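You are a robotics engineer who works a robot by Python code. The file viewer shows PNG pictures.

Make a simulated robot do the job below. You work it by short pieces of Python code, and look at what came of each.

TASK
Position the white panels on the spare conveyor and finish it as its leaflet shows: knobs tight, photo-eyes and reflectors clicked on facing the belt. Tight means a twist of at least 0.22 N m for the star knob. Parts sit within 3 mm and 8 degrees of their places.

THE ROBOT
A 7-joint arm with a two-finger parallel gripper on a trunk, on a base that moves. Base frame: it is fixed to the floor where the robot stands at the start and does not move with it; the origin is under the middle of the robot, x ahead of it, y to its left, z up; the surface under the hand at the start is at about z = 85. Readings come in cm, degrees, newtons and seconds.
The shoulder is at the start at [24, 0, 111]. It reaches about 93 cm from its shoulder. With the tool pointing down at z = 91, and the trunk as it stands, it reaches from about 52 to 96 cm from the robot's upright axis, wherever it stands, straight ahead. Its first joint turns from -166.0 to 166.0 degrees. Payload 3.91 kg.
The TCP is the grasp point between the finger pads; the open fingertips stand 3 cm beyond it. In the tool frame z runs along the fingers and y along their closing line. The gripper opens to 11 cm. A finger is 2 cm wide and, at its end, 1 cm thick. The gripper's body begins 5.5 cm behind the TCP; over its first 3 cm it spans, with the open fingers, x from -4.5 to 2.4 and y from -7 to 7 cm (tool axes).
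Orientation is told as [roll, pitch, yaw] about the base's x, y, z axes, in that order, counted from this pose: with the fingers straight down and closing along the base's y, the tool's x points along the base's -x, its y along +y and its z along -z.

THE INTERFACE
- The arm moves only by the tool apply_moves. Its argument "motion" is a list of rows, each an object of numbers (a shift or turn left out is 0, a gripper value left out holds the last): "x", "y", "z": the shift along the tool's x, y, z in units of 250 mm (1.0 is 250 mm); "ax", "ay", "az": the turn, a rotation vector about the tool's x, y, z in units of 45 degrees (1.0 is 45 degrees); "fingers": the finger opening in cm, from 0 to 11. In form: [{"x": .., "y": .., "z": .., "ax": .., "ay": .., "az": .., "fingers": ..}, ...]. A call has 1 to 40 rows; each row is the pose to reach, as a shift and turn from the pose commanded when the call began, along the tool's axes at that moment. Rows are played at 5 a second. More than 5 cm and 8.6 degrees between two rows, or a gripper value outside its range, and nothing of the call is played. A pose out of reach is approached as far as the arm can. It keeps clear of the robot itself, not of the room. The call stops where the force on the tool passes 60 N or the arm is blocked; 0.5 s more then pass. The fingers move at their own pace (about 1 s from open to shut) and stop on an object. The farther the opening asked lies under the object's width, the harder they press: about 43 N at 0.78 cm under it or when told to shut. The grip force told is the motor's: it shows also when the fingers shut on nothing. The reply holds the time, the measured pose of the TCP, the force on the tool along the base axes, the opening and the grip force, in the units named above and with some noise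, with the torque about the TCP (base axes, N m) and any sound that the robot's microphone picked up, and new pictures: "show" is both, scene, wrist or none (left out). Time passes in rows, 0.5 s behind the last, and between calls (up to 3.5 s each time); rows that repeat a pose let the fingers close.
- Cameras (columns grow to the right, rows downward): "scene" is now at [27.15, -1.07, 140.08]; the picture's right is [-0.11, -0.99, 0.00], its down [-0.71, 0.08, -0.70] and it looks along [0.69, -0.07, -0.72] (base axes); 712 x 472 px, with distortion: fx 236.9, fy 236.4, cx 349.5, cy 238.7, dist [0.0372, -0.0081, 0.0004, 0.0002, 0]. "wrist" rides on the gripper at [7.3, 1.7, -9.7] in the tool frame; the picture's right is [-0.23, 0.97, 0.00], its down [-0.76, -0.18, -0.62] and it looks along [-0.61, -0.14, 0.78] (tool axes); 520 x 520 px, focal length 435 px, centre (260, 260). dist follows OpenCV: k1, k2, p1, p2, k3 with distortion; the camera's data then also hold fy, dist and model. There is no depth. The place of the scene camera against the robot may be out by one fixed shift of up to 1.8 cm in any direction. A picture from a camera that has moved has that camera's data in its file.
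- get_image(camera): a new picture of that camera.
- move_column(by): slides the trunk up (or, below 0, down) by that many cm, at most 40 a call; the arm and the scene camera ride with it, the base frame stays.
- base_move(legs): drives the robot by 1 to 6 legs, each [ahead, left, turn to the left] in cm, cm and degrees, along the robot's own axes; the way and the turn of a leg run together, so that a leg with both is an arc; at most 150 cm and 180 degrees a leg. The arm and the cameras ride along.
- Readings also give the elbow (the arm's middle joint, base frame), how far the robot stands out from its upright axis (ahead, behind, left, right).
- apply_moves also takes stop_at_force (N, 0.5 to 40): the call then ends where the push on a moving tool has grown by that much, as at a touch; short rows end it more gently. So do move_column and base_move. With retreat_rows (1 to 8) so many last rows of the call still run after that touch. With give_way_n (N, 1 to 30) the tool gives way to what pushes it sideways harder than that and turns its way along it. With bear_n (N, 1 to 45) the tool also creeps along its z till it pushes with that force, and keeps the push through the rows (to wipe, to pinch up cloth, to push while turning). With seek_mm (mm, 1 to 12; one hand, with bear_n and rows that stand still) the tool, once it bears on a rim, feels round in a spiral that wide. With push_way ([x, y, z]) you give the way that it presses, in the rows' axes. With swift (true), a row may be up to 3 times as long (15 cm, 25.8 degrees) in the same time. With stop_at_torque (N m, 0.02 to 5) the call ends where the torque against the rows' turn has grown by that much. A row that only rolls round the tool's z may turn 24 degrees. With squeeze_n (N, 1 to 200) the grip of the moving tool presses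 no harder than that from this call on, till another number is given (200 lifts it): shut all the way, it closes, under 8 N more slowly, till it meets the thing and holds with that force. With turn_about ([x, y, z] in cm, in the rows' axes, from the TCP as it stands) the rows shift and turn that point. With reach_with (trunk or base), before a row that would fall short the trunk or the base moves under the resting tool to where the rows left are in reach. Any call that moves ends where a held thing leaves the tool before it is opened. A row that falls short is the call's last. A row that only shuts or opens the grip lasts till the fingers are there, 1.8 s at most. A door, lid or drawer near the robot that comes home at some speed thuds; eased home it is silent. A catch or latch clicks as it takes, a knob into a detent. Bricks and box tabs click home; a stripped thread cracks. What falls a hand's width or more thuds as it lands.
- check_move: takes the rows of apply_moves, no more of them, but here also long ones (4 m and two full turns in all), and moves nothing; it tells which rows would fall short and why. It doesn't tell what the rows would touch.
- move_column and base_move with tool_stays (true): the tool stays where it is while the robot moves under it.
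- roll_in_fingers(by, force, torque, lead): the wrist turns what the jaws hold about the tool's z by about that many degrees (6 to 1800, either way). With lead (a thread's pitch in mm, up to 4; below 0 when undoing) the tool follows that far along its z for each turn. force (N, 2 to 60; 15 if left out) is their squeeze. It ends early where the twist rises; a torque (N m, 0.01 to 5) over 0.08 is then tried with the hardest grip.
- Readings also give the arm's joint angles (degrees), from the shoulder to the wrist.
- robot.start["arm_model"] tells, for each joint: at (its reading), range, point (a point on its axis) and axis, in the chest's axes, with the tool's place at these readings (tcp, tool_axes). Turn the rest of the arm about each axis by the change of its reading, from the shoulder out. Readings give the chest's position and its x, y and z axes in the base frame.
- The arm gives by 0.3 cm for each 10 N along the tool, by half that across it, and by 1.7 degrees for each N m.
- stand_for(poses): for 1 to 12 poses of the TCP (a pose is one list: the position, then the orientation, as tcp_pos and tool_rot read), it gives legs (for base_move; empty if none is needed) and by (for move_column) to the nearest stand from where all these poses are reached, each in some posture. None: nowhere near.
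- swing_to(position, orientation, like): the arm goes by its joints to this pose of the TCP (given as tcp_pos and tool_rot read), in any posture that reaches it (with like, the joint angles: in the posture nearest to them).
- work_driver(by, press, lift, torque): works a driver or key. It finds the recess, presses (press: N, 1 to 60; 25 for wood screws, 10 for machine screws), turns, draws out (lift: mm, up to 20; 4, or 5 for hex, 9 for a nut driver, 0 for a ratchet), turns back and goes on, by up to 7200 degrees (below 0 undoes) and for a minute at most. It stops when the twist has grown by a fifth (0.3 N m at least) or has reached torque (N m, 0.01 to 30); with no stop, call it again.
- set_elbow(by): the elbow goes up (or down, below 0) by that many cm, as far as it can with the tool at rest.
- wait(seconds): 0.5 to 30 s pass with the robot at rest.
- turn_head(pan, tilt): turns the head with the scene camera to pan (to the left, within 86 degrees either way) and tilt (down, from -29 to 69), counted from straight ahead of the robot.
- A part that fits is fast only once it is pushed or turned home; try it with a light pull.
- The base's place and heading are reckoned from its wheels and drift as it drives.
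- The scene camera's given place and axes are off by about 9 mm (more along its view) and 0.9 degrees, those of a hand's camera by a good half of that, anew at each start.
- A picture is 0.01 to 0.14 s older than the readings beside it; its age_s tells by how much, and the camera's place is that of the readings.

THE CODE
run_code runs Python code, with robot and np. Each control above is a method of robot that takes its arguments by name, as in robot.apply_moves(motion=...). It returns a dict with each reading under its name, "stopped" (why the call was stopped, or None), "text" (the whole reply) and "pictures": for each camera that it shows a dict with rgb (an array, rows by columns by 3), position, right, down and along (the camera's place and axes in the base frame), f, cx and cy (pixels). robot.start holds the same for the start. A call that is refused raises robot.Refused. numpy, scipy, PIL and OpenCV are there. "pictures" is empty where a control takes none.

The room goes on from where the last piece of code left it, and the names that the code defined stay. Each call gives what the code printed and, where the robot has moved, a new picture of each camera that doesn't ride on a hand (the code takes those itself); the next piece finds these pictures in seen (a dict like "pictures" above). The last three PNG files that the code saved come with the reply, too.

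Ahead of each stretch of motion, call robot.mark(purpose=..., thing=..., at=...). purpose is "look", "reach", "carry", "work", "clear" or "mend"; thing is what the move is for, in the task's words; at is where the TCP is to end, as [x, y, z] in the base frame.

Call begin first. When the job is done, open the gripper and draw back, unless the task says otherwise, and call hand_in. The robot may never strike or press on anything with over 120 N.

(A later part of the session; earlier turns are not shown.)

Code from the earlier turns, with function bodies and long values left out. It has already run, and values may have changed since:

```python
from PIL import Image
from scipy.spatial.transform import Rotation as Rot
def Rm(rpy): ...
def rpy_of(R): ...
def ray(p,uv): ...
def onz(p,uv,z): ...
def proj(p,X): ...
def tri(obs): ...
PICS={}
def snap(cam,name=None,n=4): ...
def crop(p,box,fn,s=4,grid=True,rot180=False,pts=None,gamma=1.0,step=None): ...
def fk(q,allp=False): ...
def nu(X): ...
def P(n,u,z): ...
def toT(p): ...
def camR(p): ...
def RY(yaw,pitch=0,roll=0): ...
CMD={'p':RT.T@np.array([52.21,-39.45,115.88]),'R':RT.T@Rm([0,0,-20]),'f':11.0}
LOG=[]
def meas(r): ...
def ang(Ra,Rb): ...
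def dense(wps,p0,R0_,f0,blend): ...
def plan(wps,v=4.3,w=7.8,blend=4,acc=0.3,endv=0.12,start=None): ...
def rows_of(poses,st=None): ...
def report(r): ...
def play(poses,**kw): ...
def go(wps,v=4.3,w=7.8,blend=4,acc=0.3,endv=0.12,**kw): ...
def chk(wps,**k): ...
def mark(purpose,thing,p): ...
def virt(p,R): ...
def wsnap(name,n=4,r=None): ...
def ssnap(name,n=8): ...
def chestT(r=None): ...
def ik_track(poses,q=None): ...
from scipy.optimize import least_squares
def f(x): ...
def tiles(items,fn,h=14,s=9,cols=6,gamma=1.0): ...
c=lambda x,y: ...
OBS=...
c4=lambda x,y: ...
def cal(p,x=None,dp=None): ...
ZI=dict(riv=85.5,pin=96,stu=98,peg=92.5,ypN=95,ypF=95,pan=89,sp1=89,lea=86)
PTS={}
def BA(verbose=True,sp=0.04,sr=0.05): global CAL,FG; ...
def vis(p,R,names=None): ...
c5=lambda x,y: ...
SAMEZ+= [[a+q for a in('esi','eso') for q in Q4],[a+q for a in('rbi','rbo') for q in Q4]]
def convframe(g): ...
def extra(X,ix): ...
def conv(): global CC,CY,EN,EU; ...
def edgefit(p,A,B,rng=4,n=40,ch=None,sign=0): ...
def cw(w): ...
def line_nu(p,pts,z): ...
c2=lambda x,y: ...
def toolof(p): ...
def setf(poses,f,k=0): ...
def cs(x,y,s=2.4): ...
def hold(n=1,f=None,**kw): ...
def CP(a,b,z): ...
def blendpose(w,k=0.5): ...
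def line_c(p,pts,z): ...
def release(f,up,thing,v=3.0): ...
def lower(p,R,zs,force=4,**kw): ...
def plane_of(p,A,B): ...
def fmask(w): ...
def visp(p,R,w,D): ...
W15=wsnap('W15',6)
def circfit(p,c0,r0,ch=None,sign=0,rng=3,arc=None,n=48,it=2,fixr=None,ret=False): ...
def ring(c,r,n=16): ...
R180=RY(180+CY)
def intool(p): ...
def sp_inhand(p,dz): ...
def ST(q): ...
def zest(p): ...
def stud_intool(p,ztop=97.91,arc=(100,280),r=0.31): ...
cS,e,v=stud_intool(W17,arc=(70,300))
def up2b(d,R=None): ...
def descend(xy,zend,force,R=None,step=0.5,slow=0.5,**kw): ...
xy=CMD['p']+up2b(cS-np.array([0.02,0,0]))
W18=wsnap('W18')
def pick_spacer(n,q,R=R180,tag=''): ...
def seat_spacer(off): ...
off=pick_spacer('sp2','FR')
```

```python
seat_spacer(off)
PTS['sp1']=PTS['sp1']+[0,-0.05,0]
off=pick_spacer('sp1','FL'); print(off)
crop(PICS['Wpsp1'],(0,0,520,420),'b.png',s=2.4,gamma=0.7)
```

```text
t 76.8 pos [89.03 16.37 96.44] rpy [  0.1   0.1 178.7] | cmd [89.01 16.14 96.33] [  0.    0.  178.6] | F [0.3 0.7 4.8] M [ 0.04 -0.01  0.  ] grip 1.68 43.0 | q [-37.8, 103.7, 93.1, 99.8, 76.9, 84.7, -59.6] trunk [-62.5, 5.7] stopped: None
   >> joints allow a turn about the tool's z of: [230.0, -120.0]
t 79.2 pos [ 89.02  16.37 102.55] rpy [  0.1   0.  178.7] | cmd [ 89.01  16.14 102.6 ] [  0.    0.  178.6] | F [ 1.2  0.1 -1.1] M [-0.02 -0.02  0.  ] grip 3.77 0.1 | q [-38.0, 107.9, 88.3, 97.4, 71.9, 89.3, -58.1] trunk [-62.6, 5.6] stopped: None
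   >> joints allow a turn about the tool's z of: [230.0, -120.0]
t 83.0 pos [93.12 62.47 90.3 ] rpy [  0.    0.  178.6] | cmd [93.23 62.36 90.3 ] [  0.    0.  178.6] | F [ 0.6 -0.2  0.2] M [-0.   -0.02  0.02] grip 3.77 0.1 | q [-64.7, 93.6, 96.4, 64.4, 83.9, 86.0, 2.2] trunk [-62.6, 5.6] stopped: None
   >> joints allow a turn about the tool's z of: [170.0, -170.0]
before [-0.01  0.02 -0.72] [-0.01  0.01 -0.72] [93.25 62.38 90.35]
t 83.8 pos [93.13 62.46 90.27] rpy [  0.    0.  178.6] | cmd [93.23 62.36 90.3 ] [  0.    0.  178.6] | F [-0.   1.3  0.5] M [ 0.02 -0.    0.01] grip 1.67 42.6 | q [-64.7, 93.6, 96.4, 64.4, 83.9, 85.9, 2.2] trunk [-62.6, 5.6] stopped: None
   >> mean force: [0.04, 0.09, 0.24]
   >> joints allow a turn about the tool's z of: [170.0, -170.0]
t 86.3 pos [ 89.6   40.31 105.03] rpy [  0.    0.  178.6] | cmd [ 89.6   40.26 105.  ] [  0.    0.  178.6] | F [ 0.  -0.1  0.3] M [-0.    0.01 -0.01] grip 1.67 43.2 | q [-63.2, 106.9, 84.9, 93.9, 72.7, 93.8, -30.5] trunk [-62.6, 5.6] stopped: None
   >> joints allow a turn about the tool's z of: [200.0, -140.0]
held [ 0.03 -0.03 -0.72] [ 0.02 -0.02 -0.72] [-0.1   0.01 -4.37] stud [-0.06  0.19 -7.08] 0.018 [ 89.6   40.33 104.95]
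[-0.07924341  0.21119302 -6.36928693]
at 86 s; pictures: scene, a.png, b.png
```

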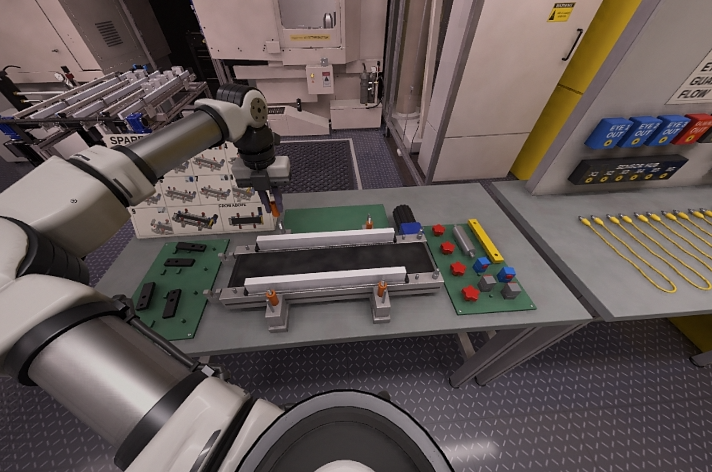

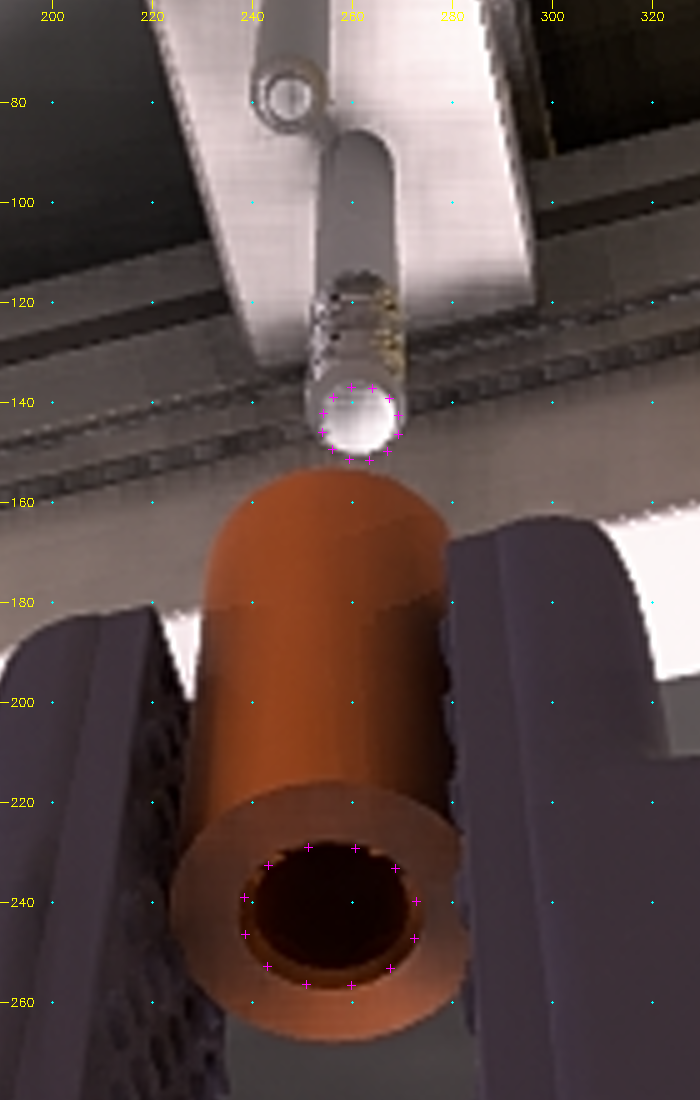

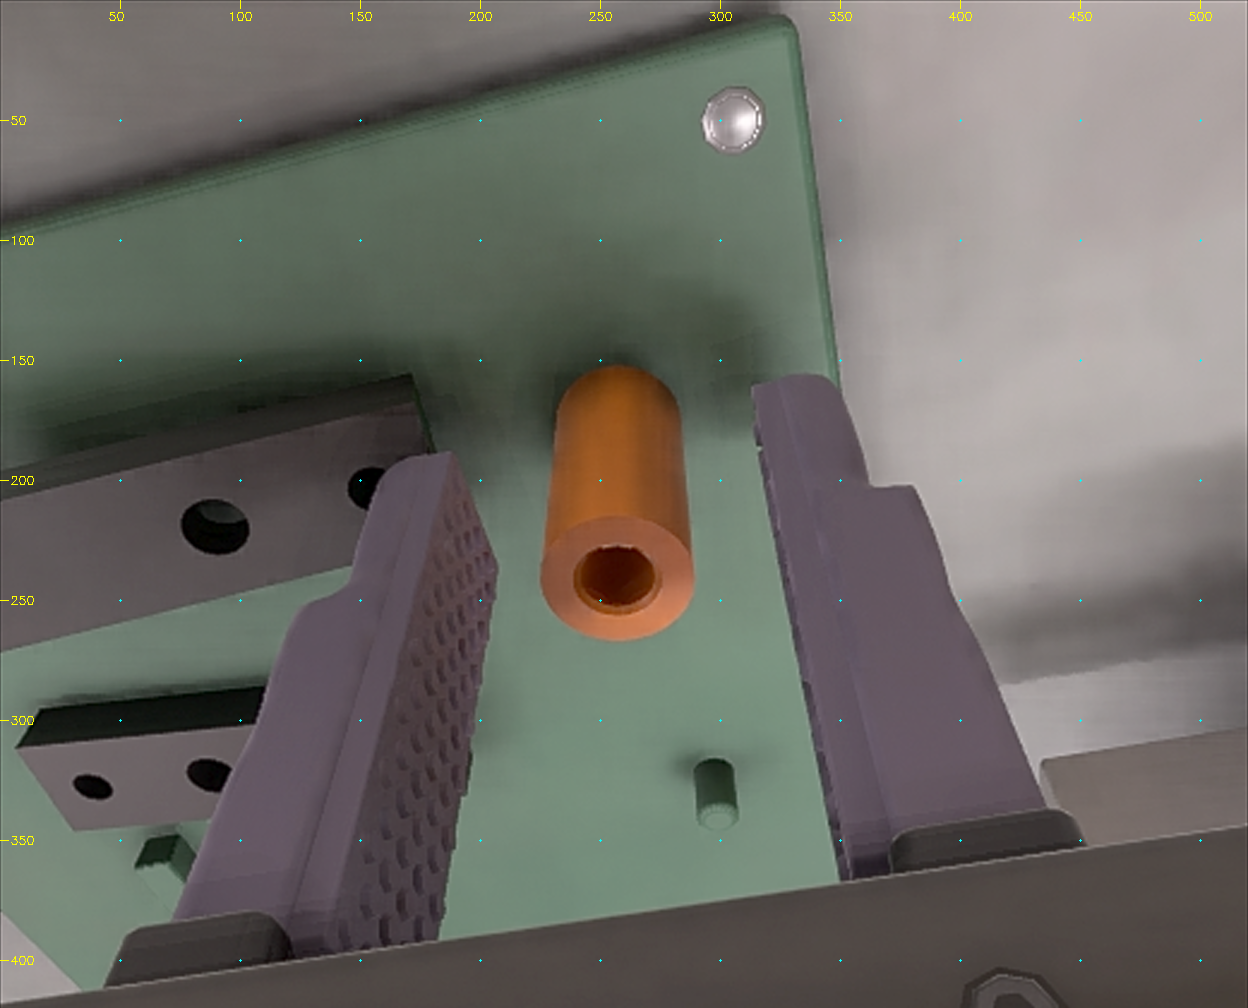

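```python
Wb=PICS['Whsp1']; v=intool(Wb); cS=onz(v,(261.4,143.4),97.91-zest(Wb)); print(cS)
seat_spacer(cS-np.array([0.015,-0.015,0]))
crop(PICS['Wpsp2'],(0,0,300,420),'a.png',s=2.6,gamma=0.6)
crop(PICS['Wpsp4'],(0,0,300,420),'b.png',s=2.6,gamma=0.6)
crop(W15,(50,120,400,270),'c.png',s=4.4,gamma=0.6)
```

```text
[-0.09805085  0.18633056 -7.08430718]
t 90.7 pos [89.67 40.16 96.5 ] rpy [  0.   -0.1 178.6] | cmd [89.71 40.06 96.33] [  0.    0.  178.6] | F [-1.8 -0.   4.3] M [0. 0. 0.] grip 1.67 42.8 | q [-63.1, 101.1, 91.7, 97.4, 79.1, 87.1, -32.4] trunk [-62.6, 5.6] stopped: None
   >> joints allow a turn about the tool's z of: [200.0, -140.0]
t 92.9 pos [ 89.7   40.12 102.7 ] rpy [  0.1   0.  178.6] | cmd [ 89.71  40.06 102.6 ] [  0.    0.  178.6] | F [0.  0.2 0.5] M [0.02 0.02 0.02] grip 3.77 0.0 | q [-63.0, 105.5, 86.9, 95.0, 74.2, 91.7, -31.3] trunk [-62.8, 5.4] stopped: None
   >> joints allow a turn about the tool's z of: [200.0, -140.0]
at 93 s; pictures: scene, a.png, b.png, c.png
```

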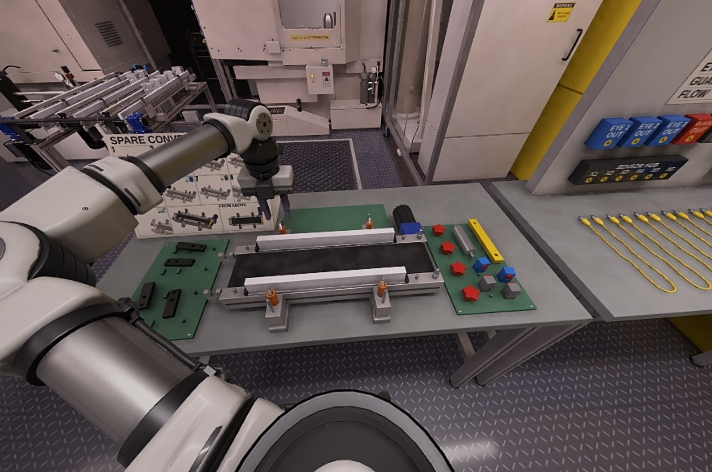

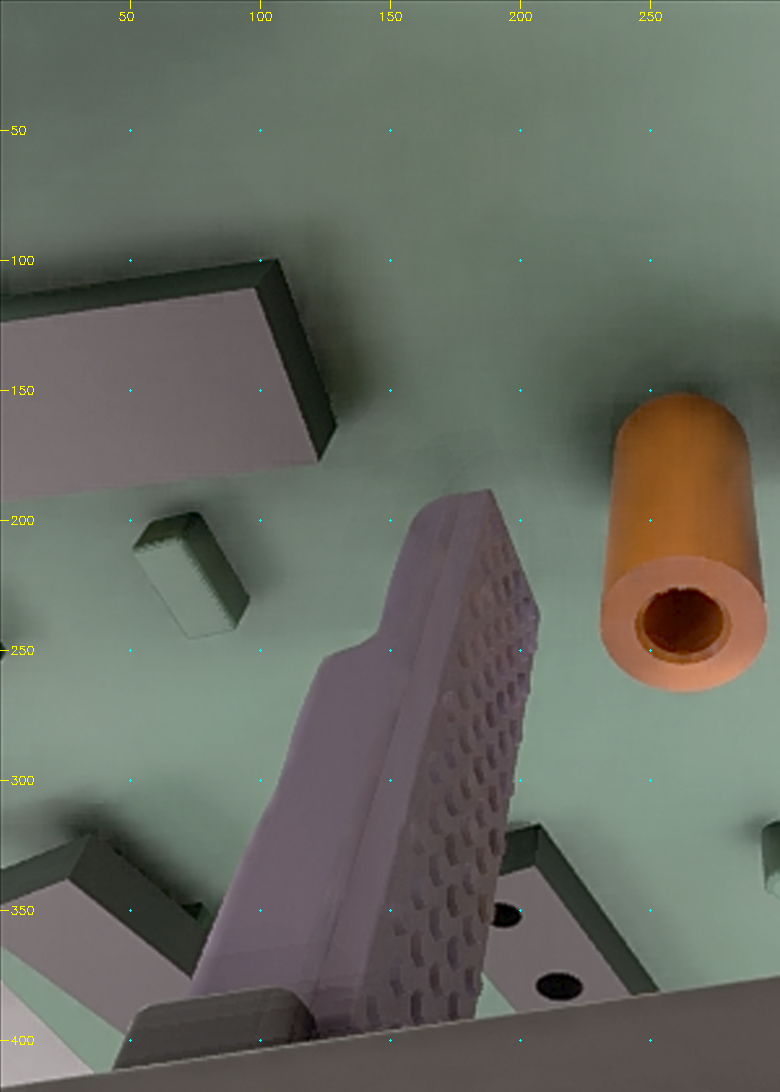

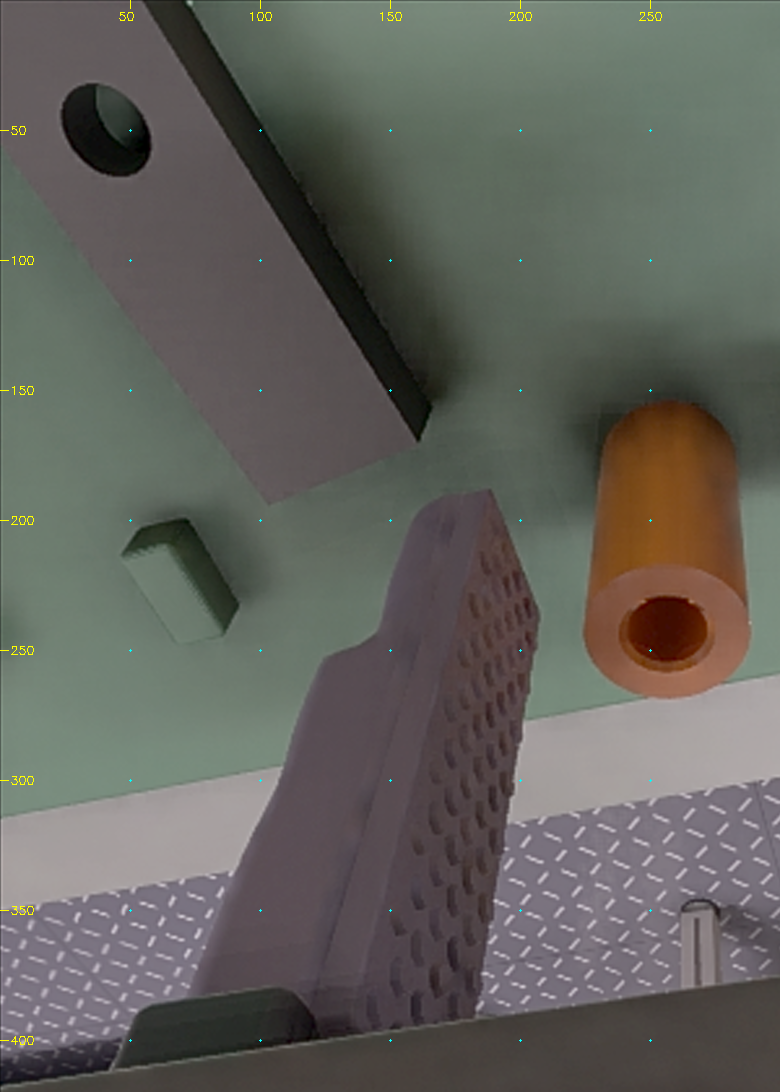

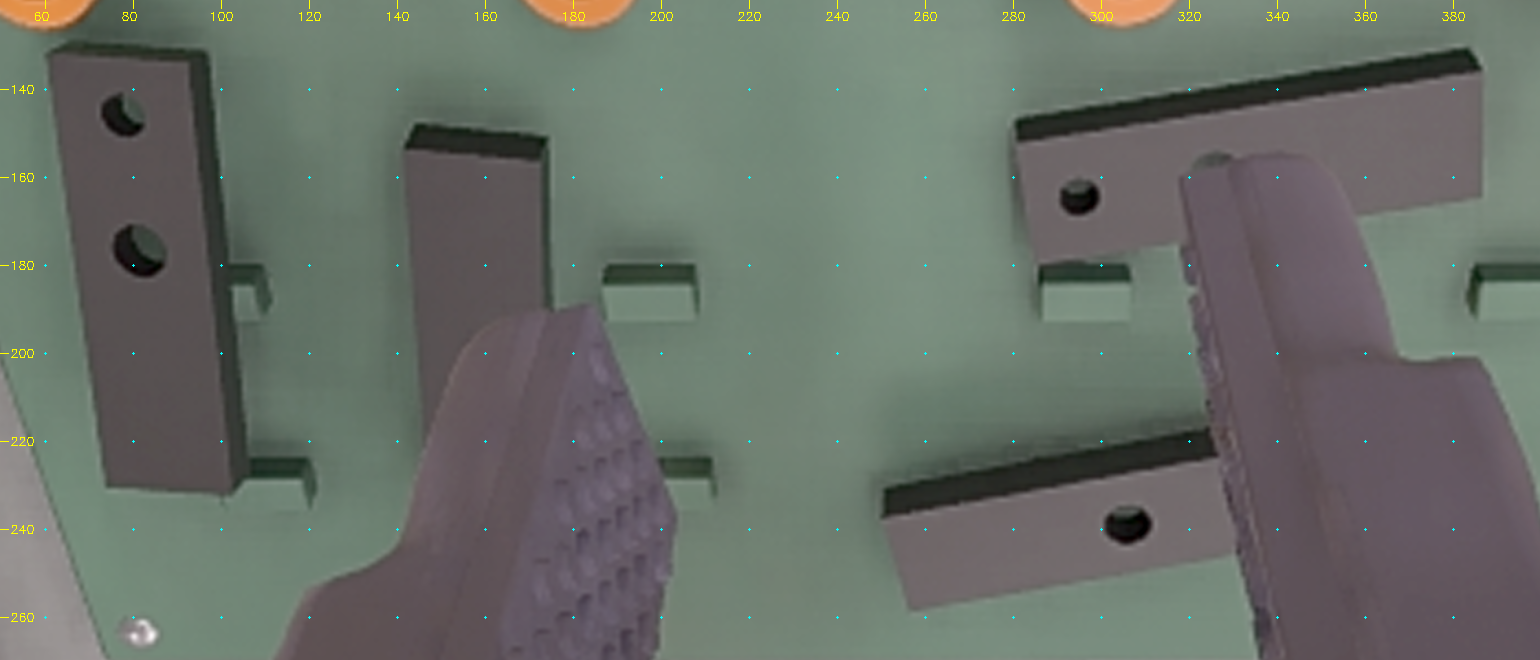

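```python
def cc(x,y,s,o=(0,0)): return (o[0]+(x-(s-1)/2)/s,o[1]+(y-(s-1)/2)/s)
def addobs(w,s,o,**d):
    OBS.setdefault(w,{}).update({n:cc(x,y,s,o) for n,(x,y) in d.items()})
addobs('W15',4.4,(50,120),b1tf=(48,53),b1tn=(190,59),b1ef=(106,488),b1en=(233,494),b1hp=(123,115),b1hs=(139,250),b1tfB=(68,42),b1tnB=(207,50),
  b2ef=(404,149),b2en=(541,161),b2efB=(415,123),b2enB=(549,137),b4tr=(1017,143),b4tl=(1034,263),b4er=(1482,71),b4el=(1481,197),b4hp=(1079,197),b4trB=(1015,119),b4erB=(1470,48),
  b3er=(883,519),b3el=(909,611),b3hs=(1128,525),b3erB=(883,488))
addobs('Wpsp1',2.4,(0,0),b1hs=(215,526),b1tfB=(411,374),b2hp=(93,787),b2tf=(17,748),b2tn=(77,831),b2hs=(210,775),rivLfr=(733,120))
addobs('Wpsp2',2.6,(0,0),b2ef=(255,289),b2en=(319,461),b2efB=(277,259),b2enB=(337,426),b3er=(69,879),b3erB=(94,835),b4tr=(534,866),b4trB=(540,825),b4hs=(559,986))
addobs('Wpsp4',2.6,(0,0),b4hs=(106,129),b4er=(419,441),b4el=(269,504),b4erB=(431,406))
addobs('W16',2.4,(0,0),b4hp=(280,519),b4tr=(311,442),b4tl=(180,497),b4trB=(326,409),b4er=(546,784),b4erB=(549,746),b3hp=(40,776),b3tr=(131,789),b3tl=(36,826))
for w,n in (('W16','sp3'),('Wpsp4','sp4'),('Wpsp2','sp2'),('Wpsp1','sp1')):
    t,h,b=sp_inhand(PICS[w],89.6-zest(PICS[w])); OBS[w][n]=tuple(proj(intool(PICS[w]),(t[0]+h[0])/2)[0])
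for w,q in (('W17','NR'),('Whsp4','NL'),('Whsp2','FR')):
    cS,e,v=stud_intool(PICS[w],arc=(70,300)); OBS[w]={'stud'+q:tuple(proj(v,cS)[0])}
OBS['Whsp1']=dict(studFL=(261.4,143.4)); addobs('Whsp1',5,(190,60),pinFL=(290,98)); addobs('Whsp2',5,(190,60),pinFR=(263,115))
for w in OBS: blendpose(w,0.33)
for n in [n for w in OBS for n in OBS[w] if n[0]=='b']: ZI[n[:3]]=86.6
SAMEZ+=[['b2ef','b2en','b2hp','b2hs','b2tf','b2tn'],['b3er','b3el','b3hs','b3hp','b3tr','b3tl'],['b4tr','b4tl','b4er','b4el','b4hp','b4hs']]
BA(False,sp=0.07); conv()
for n in sorted(PTS):
    if n[0]=='b' or n[:3]=='riv': print(n,PTS[n].round(2),sum(n in OBS[w] for w in OBS))
tiles([('b1','W15',OBS['W15']['b1tf']),('b1','Wpsp1',(170,165))],'a.png',h=30,s=8,cols=2,gamma=0.5)
```

```text
CAL [-0.29  0.12  0.61 -0.23 -0.32  0.25] +- [0.04 0.03 0.12 0.08 0.07 0.06] finger [1.   5.58 2.91] cost 33.2
fing [[-0.6, -0.3], [0.7, 1.0], [0.2, 0.6], [-0.7, -1.1]]
W1 dp [ 0.01  0.    0.01  0.    0.   -0.02] {}
W2 dp [ 0.07  0.06  0.06  0.02 -0.02  0.04] {}
W3 dp [-0.   -0.03  0.09 -0.01 -0.02 -0.05] {}
W4 dp [ 0.01  0.02  0.    0.   -0.    0.01] {}
W5 dp [-0.08 -0.08 -0.03 -0.   -0.01  0.01] {}
W15 dp [-0.   -0.03  0.02 -0.01  0.02 -0.09] {}
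Wpsp1 dp [-0.04 -0.01 -0.08  0.    0.    0.01] {}
Wpsp2 dp [-0.    0.03 -0.01 -0.   -0.02  0.03] {}
Wpsp4 dp [-0.04 -0.01 -0.01  0.01  0.01  0.01] {}
W16 dp [ 0.04 -0.   -0.01  0.   -0.01  0.02] {}
W17 dp [ 0.01 -0.03 -0.01 -0.   -0.    0.  ] {}
Whsp4 dp [ 0.04  0.06 -0.01  0.01 -0.01 -0.  ] {}
Whsp2 dp [-0.   -0.03 -0.   -0.    0.    0.  ] {}
Whsp1 dp [-0.02  0.06 -0.01  0.01  0.   -0.  ] {}
conv [79.39 28.43  0.  ] yaw -1.46
stud [(-9.96, -11.99), (-9.96, 11.99), (9.95, -12.01), (9.96, 12.02)] 97.87
pin [(-12.17, -11.98), (-12.16, 12.0), (12.16, -12.02), (12.18, 12.02)] 96.97
peg [(-6.6, -21.18), (-6.6, 21.2), (6.61, -21.18), (6.58, 21.2)] 93.37
esi [(-5.14, -18.25), (-5.12, 18.22), (5.15, -18.24), (5.14, 18.23)] 93.17
eso [(-7.82, -18.25), (-7.82, 18.24), (7.82, -18.24), (7.84, 18.24)] 93.18
rbi [(-5.23, -17.99), (-5.24, 17.99), (5.23, -17.98), (5.22, 17.97)] 92.66
rbo [(-7.73, -17.95), (-7.73, 17.97), (7.72, -17.98), (7.71, 17.98)] 92.65
b1ef [96.37 73.1  86.55] 1
b1en [94.06 73.29 86.55] 1
b1hp [93.95 65.87 86.57] 1
b1hs [94.   67.87 87.36] 2
b1tf [94.83 64.81 86.57] 1
b1tfB [94.8  64.92 85.86] 2
b1tn [92.62 64.97 86.57] 1
b1tnB [92.32 64.83 86.57] 1
b2ef [89.5  66.48 86.7 ] 2
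b2efB [89.52 66.47 85.78] 2
b2en [87.34 66.75 86.7 ] 2
b2enB [87.35 66.75 85.76] 2
b2hp [89.2  73.15 86.7 ] 1
b2hs [88.94 70.98 86.7 ] 1
b2tf [90.41 73.86 86.7 ] 1
b2tn [88.21 74.12 86.7 ] 1
b3el [81.63 75.55 87.54] 1
b3er [82.02 73.42 87.54] 2
b3erB [82.04 73.37 86.63] 2
b3hp [75.48 73.24 87.54] 1
b3hs [77.61 73.66 87.54] 1
b3tl [74.41 74.05 87.54] 1
b3tr [74.82 71.98 87.54] 1
b4el [72.02 67.76 86.76] 2
b4er [72.34 65.59 86.76] 3
b4erB [72.35 65.59 85.84] 3
b4hp [78.6  67.58 86.76] 2
b4hs [76.43 67.27 86.76] 2
b4tl [79.31 68.76 86.76] 2
b4tr [79.62 66.62 86.76] 3
b4trB [79.63 66.61 85.83] 3
rivLfl [97.19 77.16 85.74] 1
rivLfr [96.82 59.96 85.74] 4
rivLnr [67.61 60.62 85.74] 1
rivPl [97.63 42.09 85.73] 2
rivPr [96.79  8.39 85.74] 1
rivRfl [95.12 -3.34 85.74] 2
rivRfr [ 94.61 -21.03  85.74] 1
rivRnl [66.   -2.64 85.73] 2
rivRnr [ 65.53 -20.33  85.74] 1
at 93 s; pictures: a.png
```

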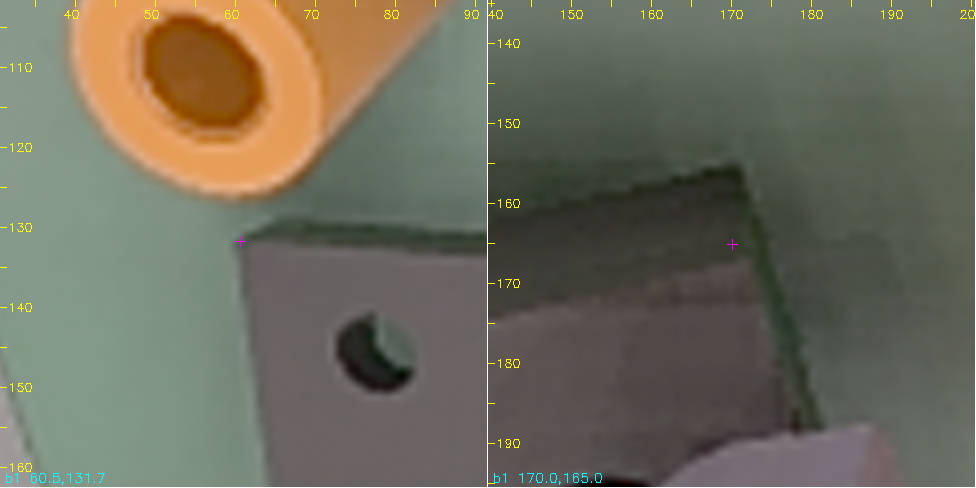

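```python
addobs('Wpsp1',8,(140,135),b1tf=(749-488,261))
XT,XE,HW,TH=-3.07,4.33,1.1,0.92
def barmodel(k):
    # side signs: y = z x (toward toe)
    sd={'1':dict(f=-1,n=1),'2':dict(f=1,n=-1),'3':dict(l=1,r=-1),'4':dict(l=-1,r=1)}[k]; M={'hs':(0,0,0),'hp':(-2.2,0,0)}
    for a,x in(('t',XT),('e',XE)):
        for b,sg in sd.items(): M[a+b]=(x,sg*HW,0); M[a+b+'B']=(x,sg*HW,-TH)
    return M
BARS={}
def fitbar(k,x0):
    M=barmodel(k); L=[(w,n) for w in OBS for n in OBS[w] if n.startswith('b'+k)]
    def res(x):
        R=Rot.from_euler('xyz',x[3:],degrees=True).as_matrix()
        return np.concatenate([proj(cw(w),x[:3]+R@np.array(M[n[2:]]))[0]-OBS[w][n] for w,n in L])
    so=least_squares(res,x0,loss='soft_l1'); sd=np.sqrt(np.diag(np.linalg.inv(so.jac.T@so.jac)))*0.5
    R=Rot.from_euler('xyz',so.x[3:],degrees=True).as_matrix(); BARS[k]=(so.x[:3],R,so.x[3:])
    print(k,so.x.round(2),'sd',sd.round(2),'max res',np.abs(so.fun).max().round(1))
    print('   bottom corners',[(so.x[:3]+R@np.array(M[n])).round(2).tolist() for n in M if n.endswith('B')])
fitbar('1',[94,67.9,87.3,0,-10,85]); fitbar('2',[88.9,71,86.7,0,0,-97]); fitbar('3',[77.6,73.6,87.3,0,-5,10]); fitbar('4',[76.4,67.3,86.7,0,0,188])
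p15=cw('W15')
print('rib',tri([(p15,cc(697,320,4.4,(50,120))),(cw('Wpsp2'),cc(187,639,2.6))]),tri([(p15,cc(604,283,4.4,(50,120))),(cw('Wpsp2'),cc(180,530,2.6))]))
for xy in((604,283),(697,320),(1042,283),(1131,320),(262,320),(310,510),(712,500),(1478,283)): print(onz(p15,cc(*xy,4.4,(50,120)),86.55).round(2))
crop(ssnap('S20'),(120,230,230,345),'a.png',s=9,gamma=0.6)
```

```text
1 [ 93.98  67.85  87.34  -0.47 -11.17  84.26] sd [0.01 0.01 0.02 0.99 0.45 0.22] max res 1.0
   bottom corners [[94.8, 64.92, 85.85], [92.61, 65.15, 85.83], [95.53, 72.15, 87.28], [93.34, 72.37, 87.27]]
2 [ 88.97  70.9   86.73   0.74   0.39 -97.3 ] sd [0.01 0.02 0.02 0.55 0.22 0.17] max res 1.1
   bottom corners [[90.46, 73.81, 85.85], [88.28, 74.09, 85.82], [89.52, 66.47, 85.8], [87.34, 66.75, 85.77]]
3 [77.58 73.67 87.5  -1.28 -0.35 10.81] sd [0.02 0.03 0.03 0.81 0.28 0.27] max res 1.2
   bottom corners [[74.37, 74.16, 86.54], [74.78, 72.0, 86.59], [81.64, 75.54, 86.59], [82.05, 73.38, 86.63]]
4 [ 76.43  67.28  86.74  -0.29   0.55 187.73] sd [0.01 0.01 0.02 0.54 0.18 0.11] max res 1.0
   bottom corners [[79.34, 68.79, 85.85], [79.63, 66.61, 85.84], [72.0, 67.79, 85.78], [72.3, 65.61, 85.77]]
rib (array([85.13770675, 69.91966766, 86.46111905]), [array([-0. ,  0.4]), array([ 0.7, -0.3])]) (array([86.68723172, 69.23544038, 86.26306762]), [array([ 0. , -0.1]), array([-0.1,  0. ])])
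[86.63 69.08 86.55]
[85.12 69.84 86.55]
[79.17 69.26 86.55]
[77.63 70.02 86.55]
[92.63 69.66 86.55]
[92.72 73.68 86.55]
[85.22 73.63 86.55]
[71.76 69.44 86.55]
at 93 s; pictures: a.png
```

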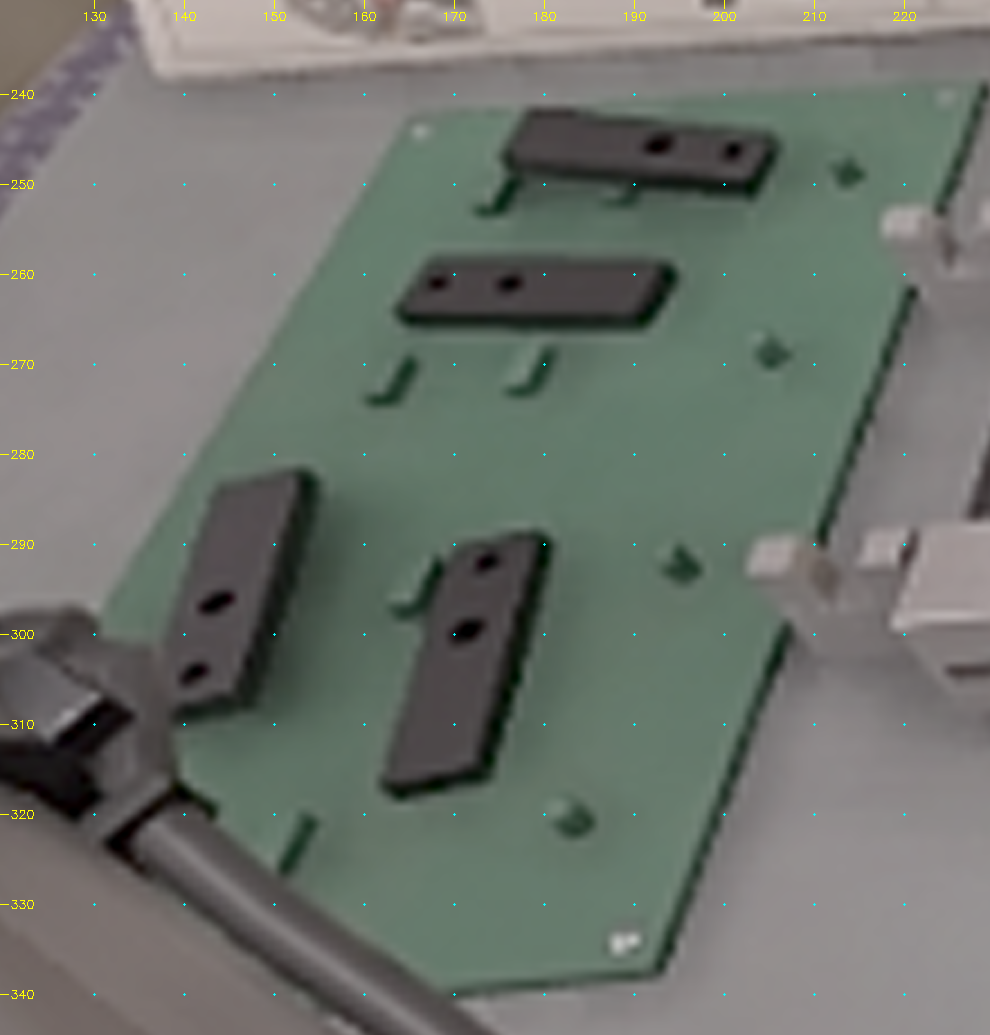

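```python
def bar_grasp(k,xg,flip,tipgap=0.13):
    c_,R,e=BARS[k]; pitch=e[1] if abs(e[1])>3 else 0
    Rb=Rot.from_euler('xyz',[0,pitch,e[2]],degrees=True).as_matrix()
    c_=c_.copy()
    if pitch==0: c_[2]=np.mean([(c_+R@np.array([x,0,0]))[2] for x in(-1,2)])
    G=c_+Rb@np.array([xg,0,-TH+3.0+tipgap]); return G,Rb@RY(180 if flip else 0)
def bar_pts(c_,R): return np.array([c_+R@np.array(x) for x in[(XT,HW,0),(XT,-HW,0),(XE,HW,0),(XE,-HW,0),(0,0,0),(-2.2,0,0)]])
def reach_bar(k,xg,flip,f=3.4,via=()):
    G,R=bar_grasp(k,xg,flip); mark('reach','black clamp',G); up=-R[:,2]
    top=G+up*(101.0-G[2])/up[2]
    r=play(setf(plan(list(via)+[(top,R),(G,R)],blend=5,endv=0.08),f))
    W=wsnap('Wpb'+k); p=cal(W); print(toolof(W)[0].round(2),rpy_of(toolof(W)[1]).round(1))
    crop(W,(60,0,460,400),'a.png',s=2.6,gamma=0.6,pts=proj(p,bar_pts(*BARS[k][:2]))); return G,R
G,RG=reach_bar('4',0.6,False,via=[(CMD['p']+[-3,6,0],None)])
```

```text
t 96.0 pos [75.89 67.49 88.77] rpy [   0.2    0.1 -172.2] | cmd [75.84 67.2  88.94] [   0.     0.  -172.3] | F [ 0.2 -0.3 -0.1] M [0.01 0.03 0.02] grip 3.36 0.1 | q [-93.8, 92.3, 95.8, 93.4, 87.8, 84.0, -7.1] trunk [-62.8, 5.4] stopped: None
   >> joints allow a turn about the tool's z of: [170.0, -160.0]
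[75.74 67.41 88.89] [   0.1    0.1 -172.2]
at 96 s; pictures: scene, a.png
```

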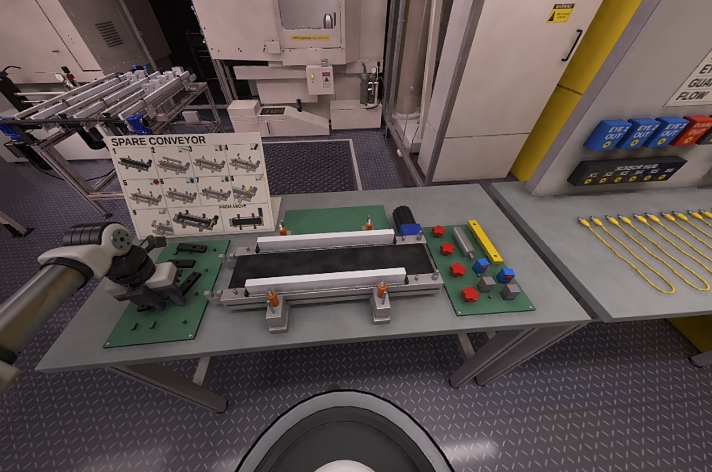

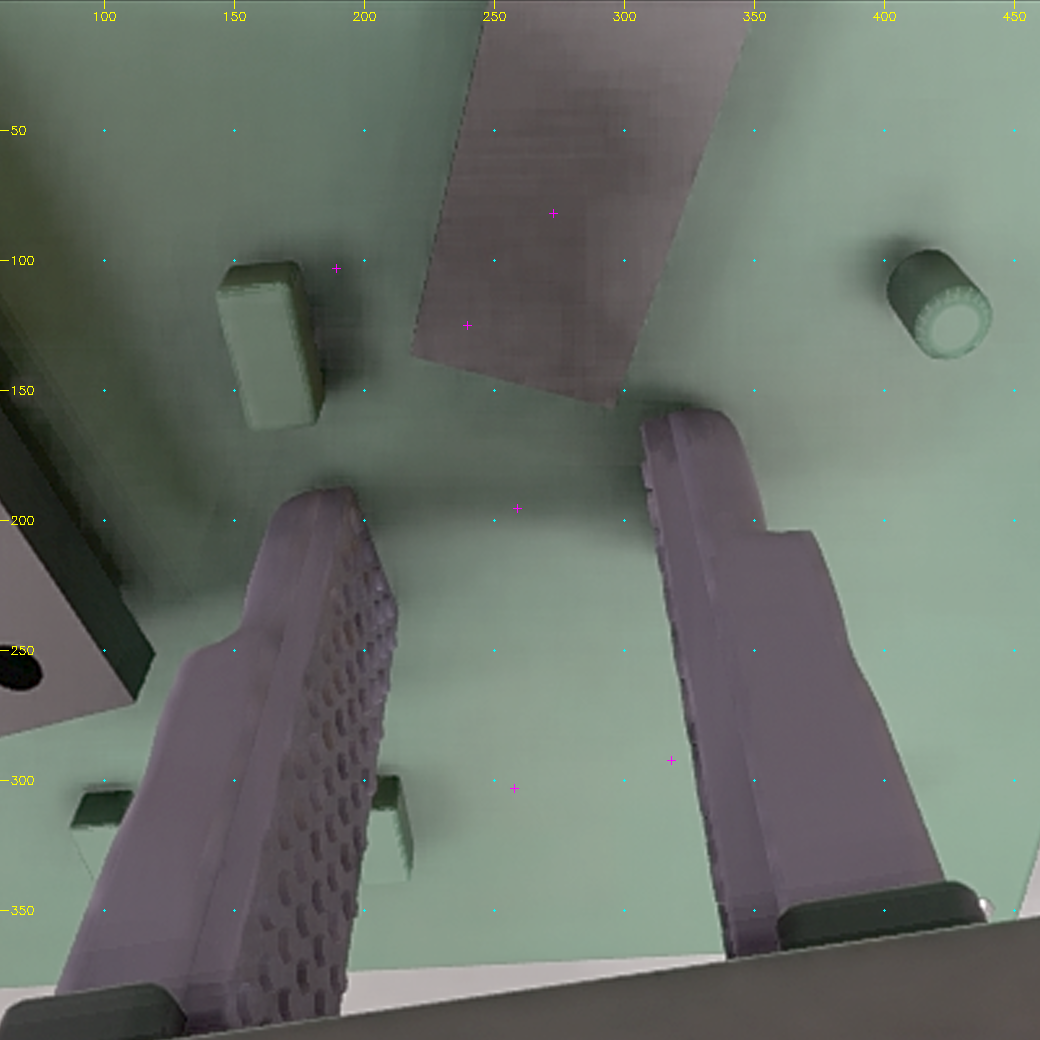

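```python
print(LOG[-1]['text']); print(LOG[-2]['text'])
S21=ssnap('S21'); S20=PICS['S20']
print(S20['position'],S21['position'],S20['along'],S21['along'])
a=crop(S20,(90,220,250,360),None,s=5,gamma=0.7); b=crop(S21,(90,220,250,360),None,s=5,gamma=0.7); Image.fromarray(np.hstack([a,b])).save('a.png')
p=cal('Wpb4')
print('peg',onz(p,cc(955,325,2.6,(60,0)),86.8).round(2),'rib',onz(p,cc(270,360,2.6,(60,0)),86.55).round(2),'b3hp',onz(p,cc(20,668,2.6,(60,0)),87.5).round(2),PTS['b3hp'].round(2))
print('bar corners',onz(p,cc(411,355,2.6,(60,0)),86.72).round(2),onz(p,cc(613,408,2.6,(60,0)),86.72).round(2),onz(p,cc(488,2,2.6,(60,0)),86.72).round(2))
crop(PICS['Wpb4'],(0,0,520,420),'b.png',s=2.4,gamma=0.6)
```

```text
time: 96.0
tcp_pos: [94.4, 37.46, 88.77]
tool_rot: [0.2, 0.1, 167.8]
force: [0.1, -0.4, -0.1]
moment: [0.02, 0.02, 0.02]
grip_width: 3.36
finger_force: 0.1
joint angles: [-93.8, 92.3, 95.8, 93.4, 87.8, 84.0, -7.1]
elbow: [59.18, 45.92, 112.87]
joints allow a turn about the tool's z of: [170.0, -160.0]
trunk travel left (down, up): [-62.8, 5.4]
robot x, y, heading: [23.17, 20.63, -20.2]
stands out: [71.1, 34.0, 45.9, 34.0]
chest position: [36.58, 15.94, 111.74]
chest axes: [[0.9398, -0.3418, -0.0002], [0.3418, 0.9398, -0.0001], [0.0002, 0.0, 1.0]]
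head pan, tilt: [-6.0, 45.8]
time: 92.9
tcp_pos: [98.01, 7.02, 102.7]
tool_rot: [0.1, 0.0, 158.6]
force: [0.1, 0.2, 0.5]
moment: [0.02, 0.01, 0.02]
grip_width: 3.77
finger_force: 0.0
joint angles: [-63.0, 105.5, 86.9, 95.0, 74.2, 91.7, -31.3]
elbow: [73.67, 33.62, 121.08]
joints allow a turn about the tool's z of: [200.0, -140.0]
trunk travel left (down, up): [-62.8, 5.4]
robot x, y, heading: [23.17, 20.63, -20.2]
stands out: [85.0, 34.0, 36.6, 34.0]
chest position: [36.49, 15.82, 111.31]
chest axes: [[0.9398, -0.3418, 0.0001], [0.3418, 0.9398, 0.0], [-0.0001, 0.0, 1.0]]
head pan, tilt: [-6.0, 45.8]
[ 41.96854146  26.32146515 140.42      ] [ 41.99673224  26.33172575 140.87      ] [ 0.69317902 -0.07302262 -0.7171    ] [ 0.69299108 -0.07309102 -0.7173    ]
peg [78.13 62.63 86.8 ] rib [78.37 69.72 86.55] b3hp [75.31 73.31 87.5 ] [75.48 73.24 87.54]
bar corners [78.34 68.2  86.72] [77.54 66.13 86.72] [81.43 67.02 86.72]
at 96 s; pictures: a.png, b.png
```

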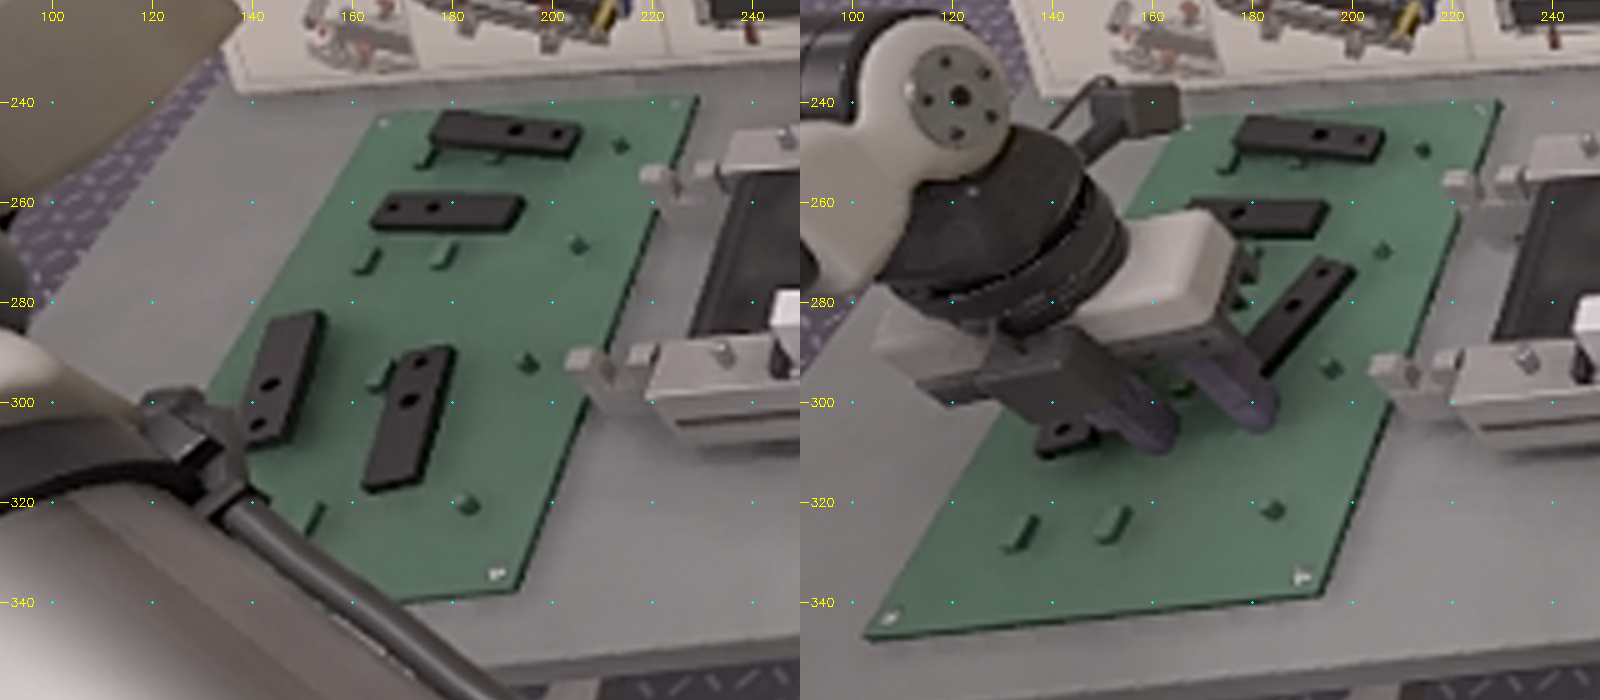

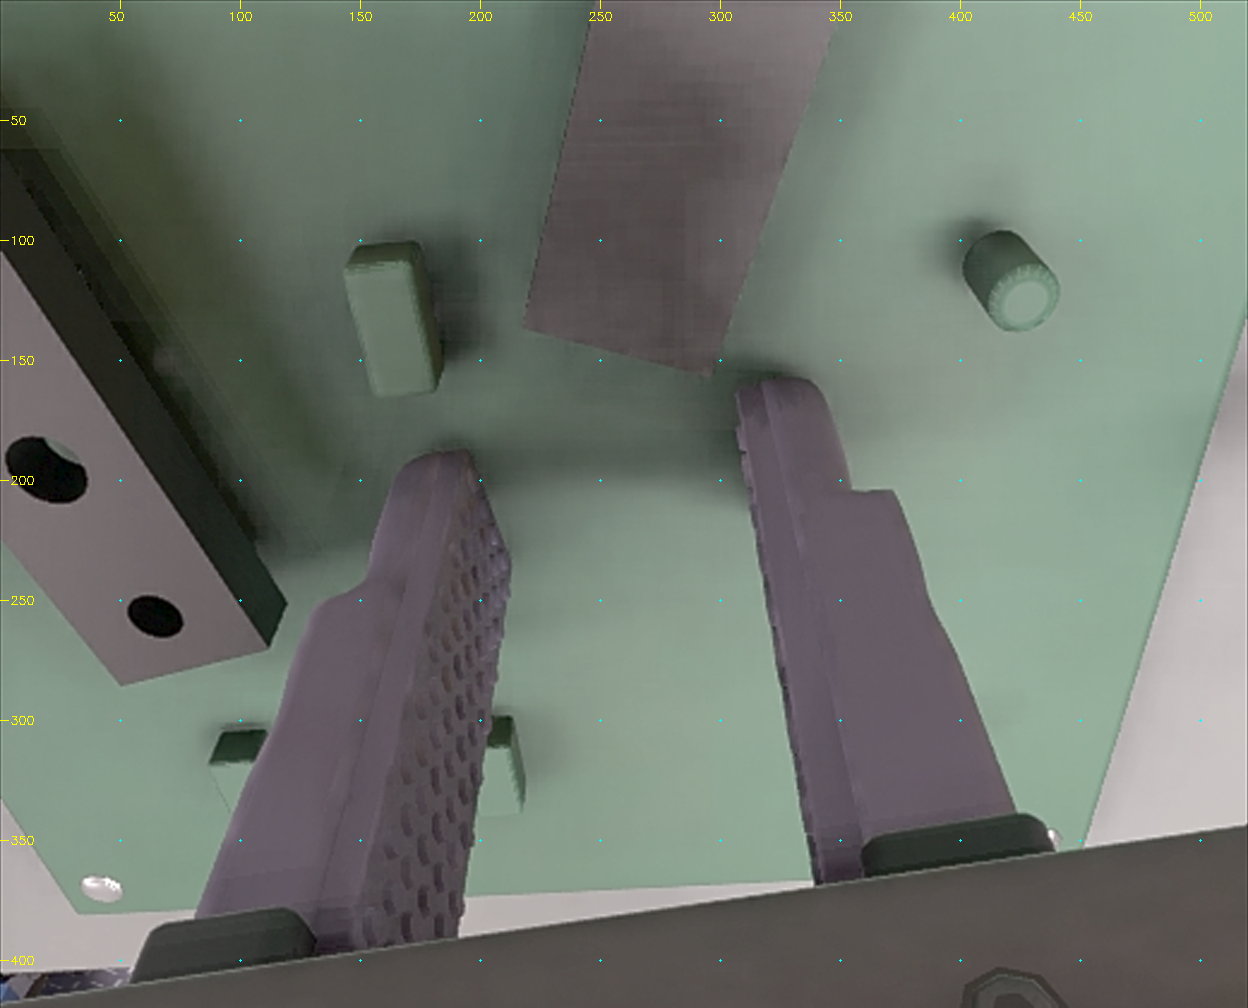

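```python
def sync(W,k=0.6):
    m=(toolof(W)[0]+W['meas'][0])/2; d=m-CMD['p']; CMD['p']=CMD['p']+k*d; print('sync',d.round(2))
sync(PICS['Wpb4'],0.7)
e1=np.array([78.34,68.2,86.72]); e2=np.array([77.54,66.13,86.72]); ph=np.radians(159.0)
c4_=(e1+e2)/2-XE*np.array([np.cos(ph),np.sin(ph),0]); BARS['4']=(c4_,Rot.from_euler('z',159,degrees=True).as_matrix(),np.array([0,0,159.]))
G,RG=bar_grasp('4',0.6,False); print(G)
mark('mend','black clamp',G)
r=go([(CMD['p']+[0,0,2.6],None,3.8),(G+[0,0,2.3],RG,3.8)],v=2.5,blend=1.2)
W=wsnap('Wpb4b'); sync(W); p=cal(W)
crop(W,(60,0,460,400),'a.png',s=2.6,gamma=0.6,pts=proj(p,bar_pts(*BARS['4'][:2])))
```

```text
sync [-0.02  0.25 -0.11]
[81.42225499 65.82828755 88.93      ]
t 97.9 pos [81.41 65.75 91.22] rpy [  0.   -0.1 158.9] | cmd [81.42 65.83 91.23] [  0.   0. 159.] | F [-0.   0.6  0. ] M [ 0.   -0.04 -0.01] grip 3.76 0.1 | q [-85.0, 93.6, 93.9, 86.5, 86.2, 86.4, 19.8] trunk [-63.3, 4.9] stopped: None
   >> joints allow a turn about the tool's z of: [150.0, -190.0]
sync [-0.01 -0.13 -0.04]
at 98 s; pictures: scene, a.png
```

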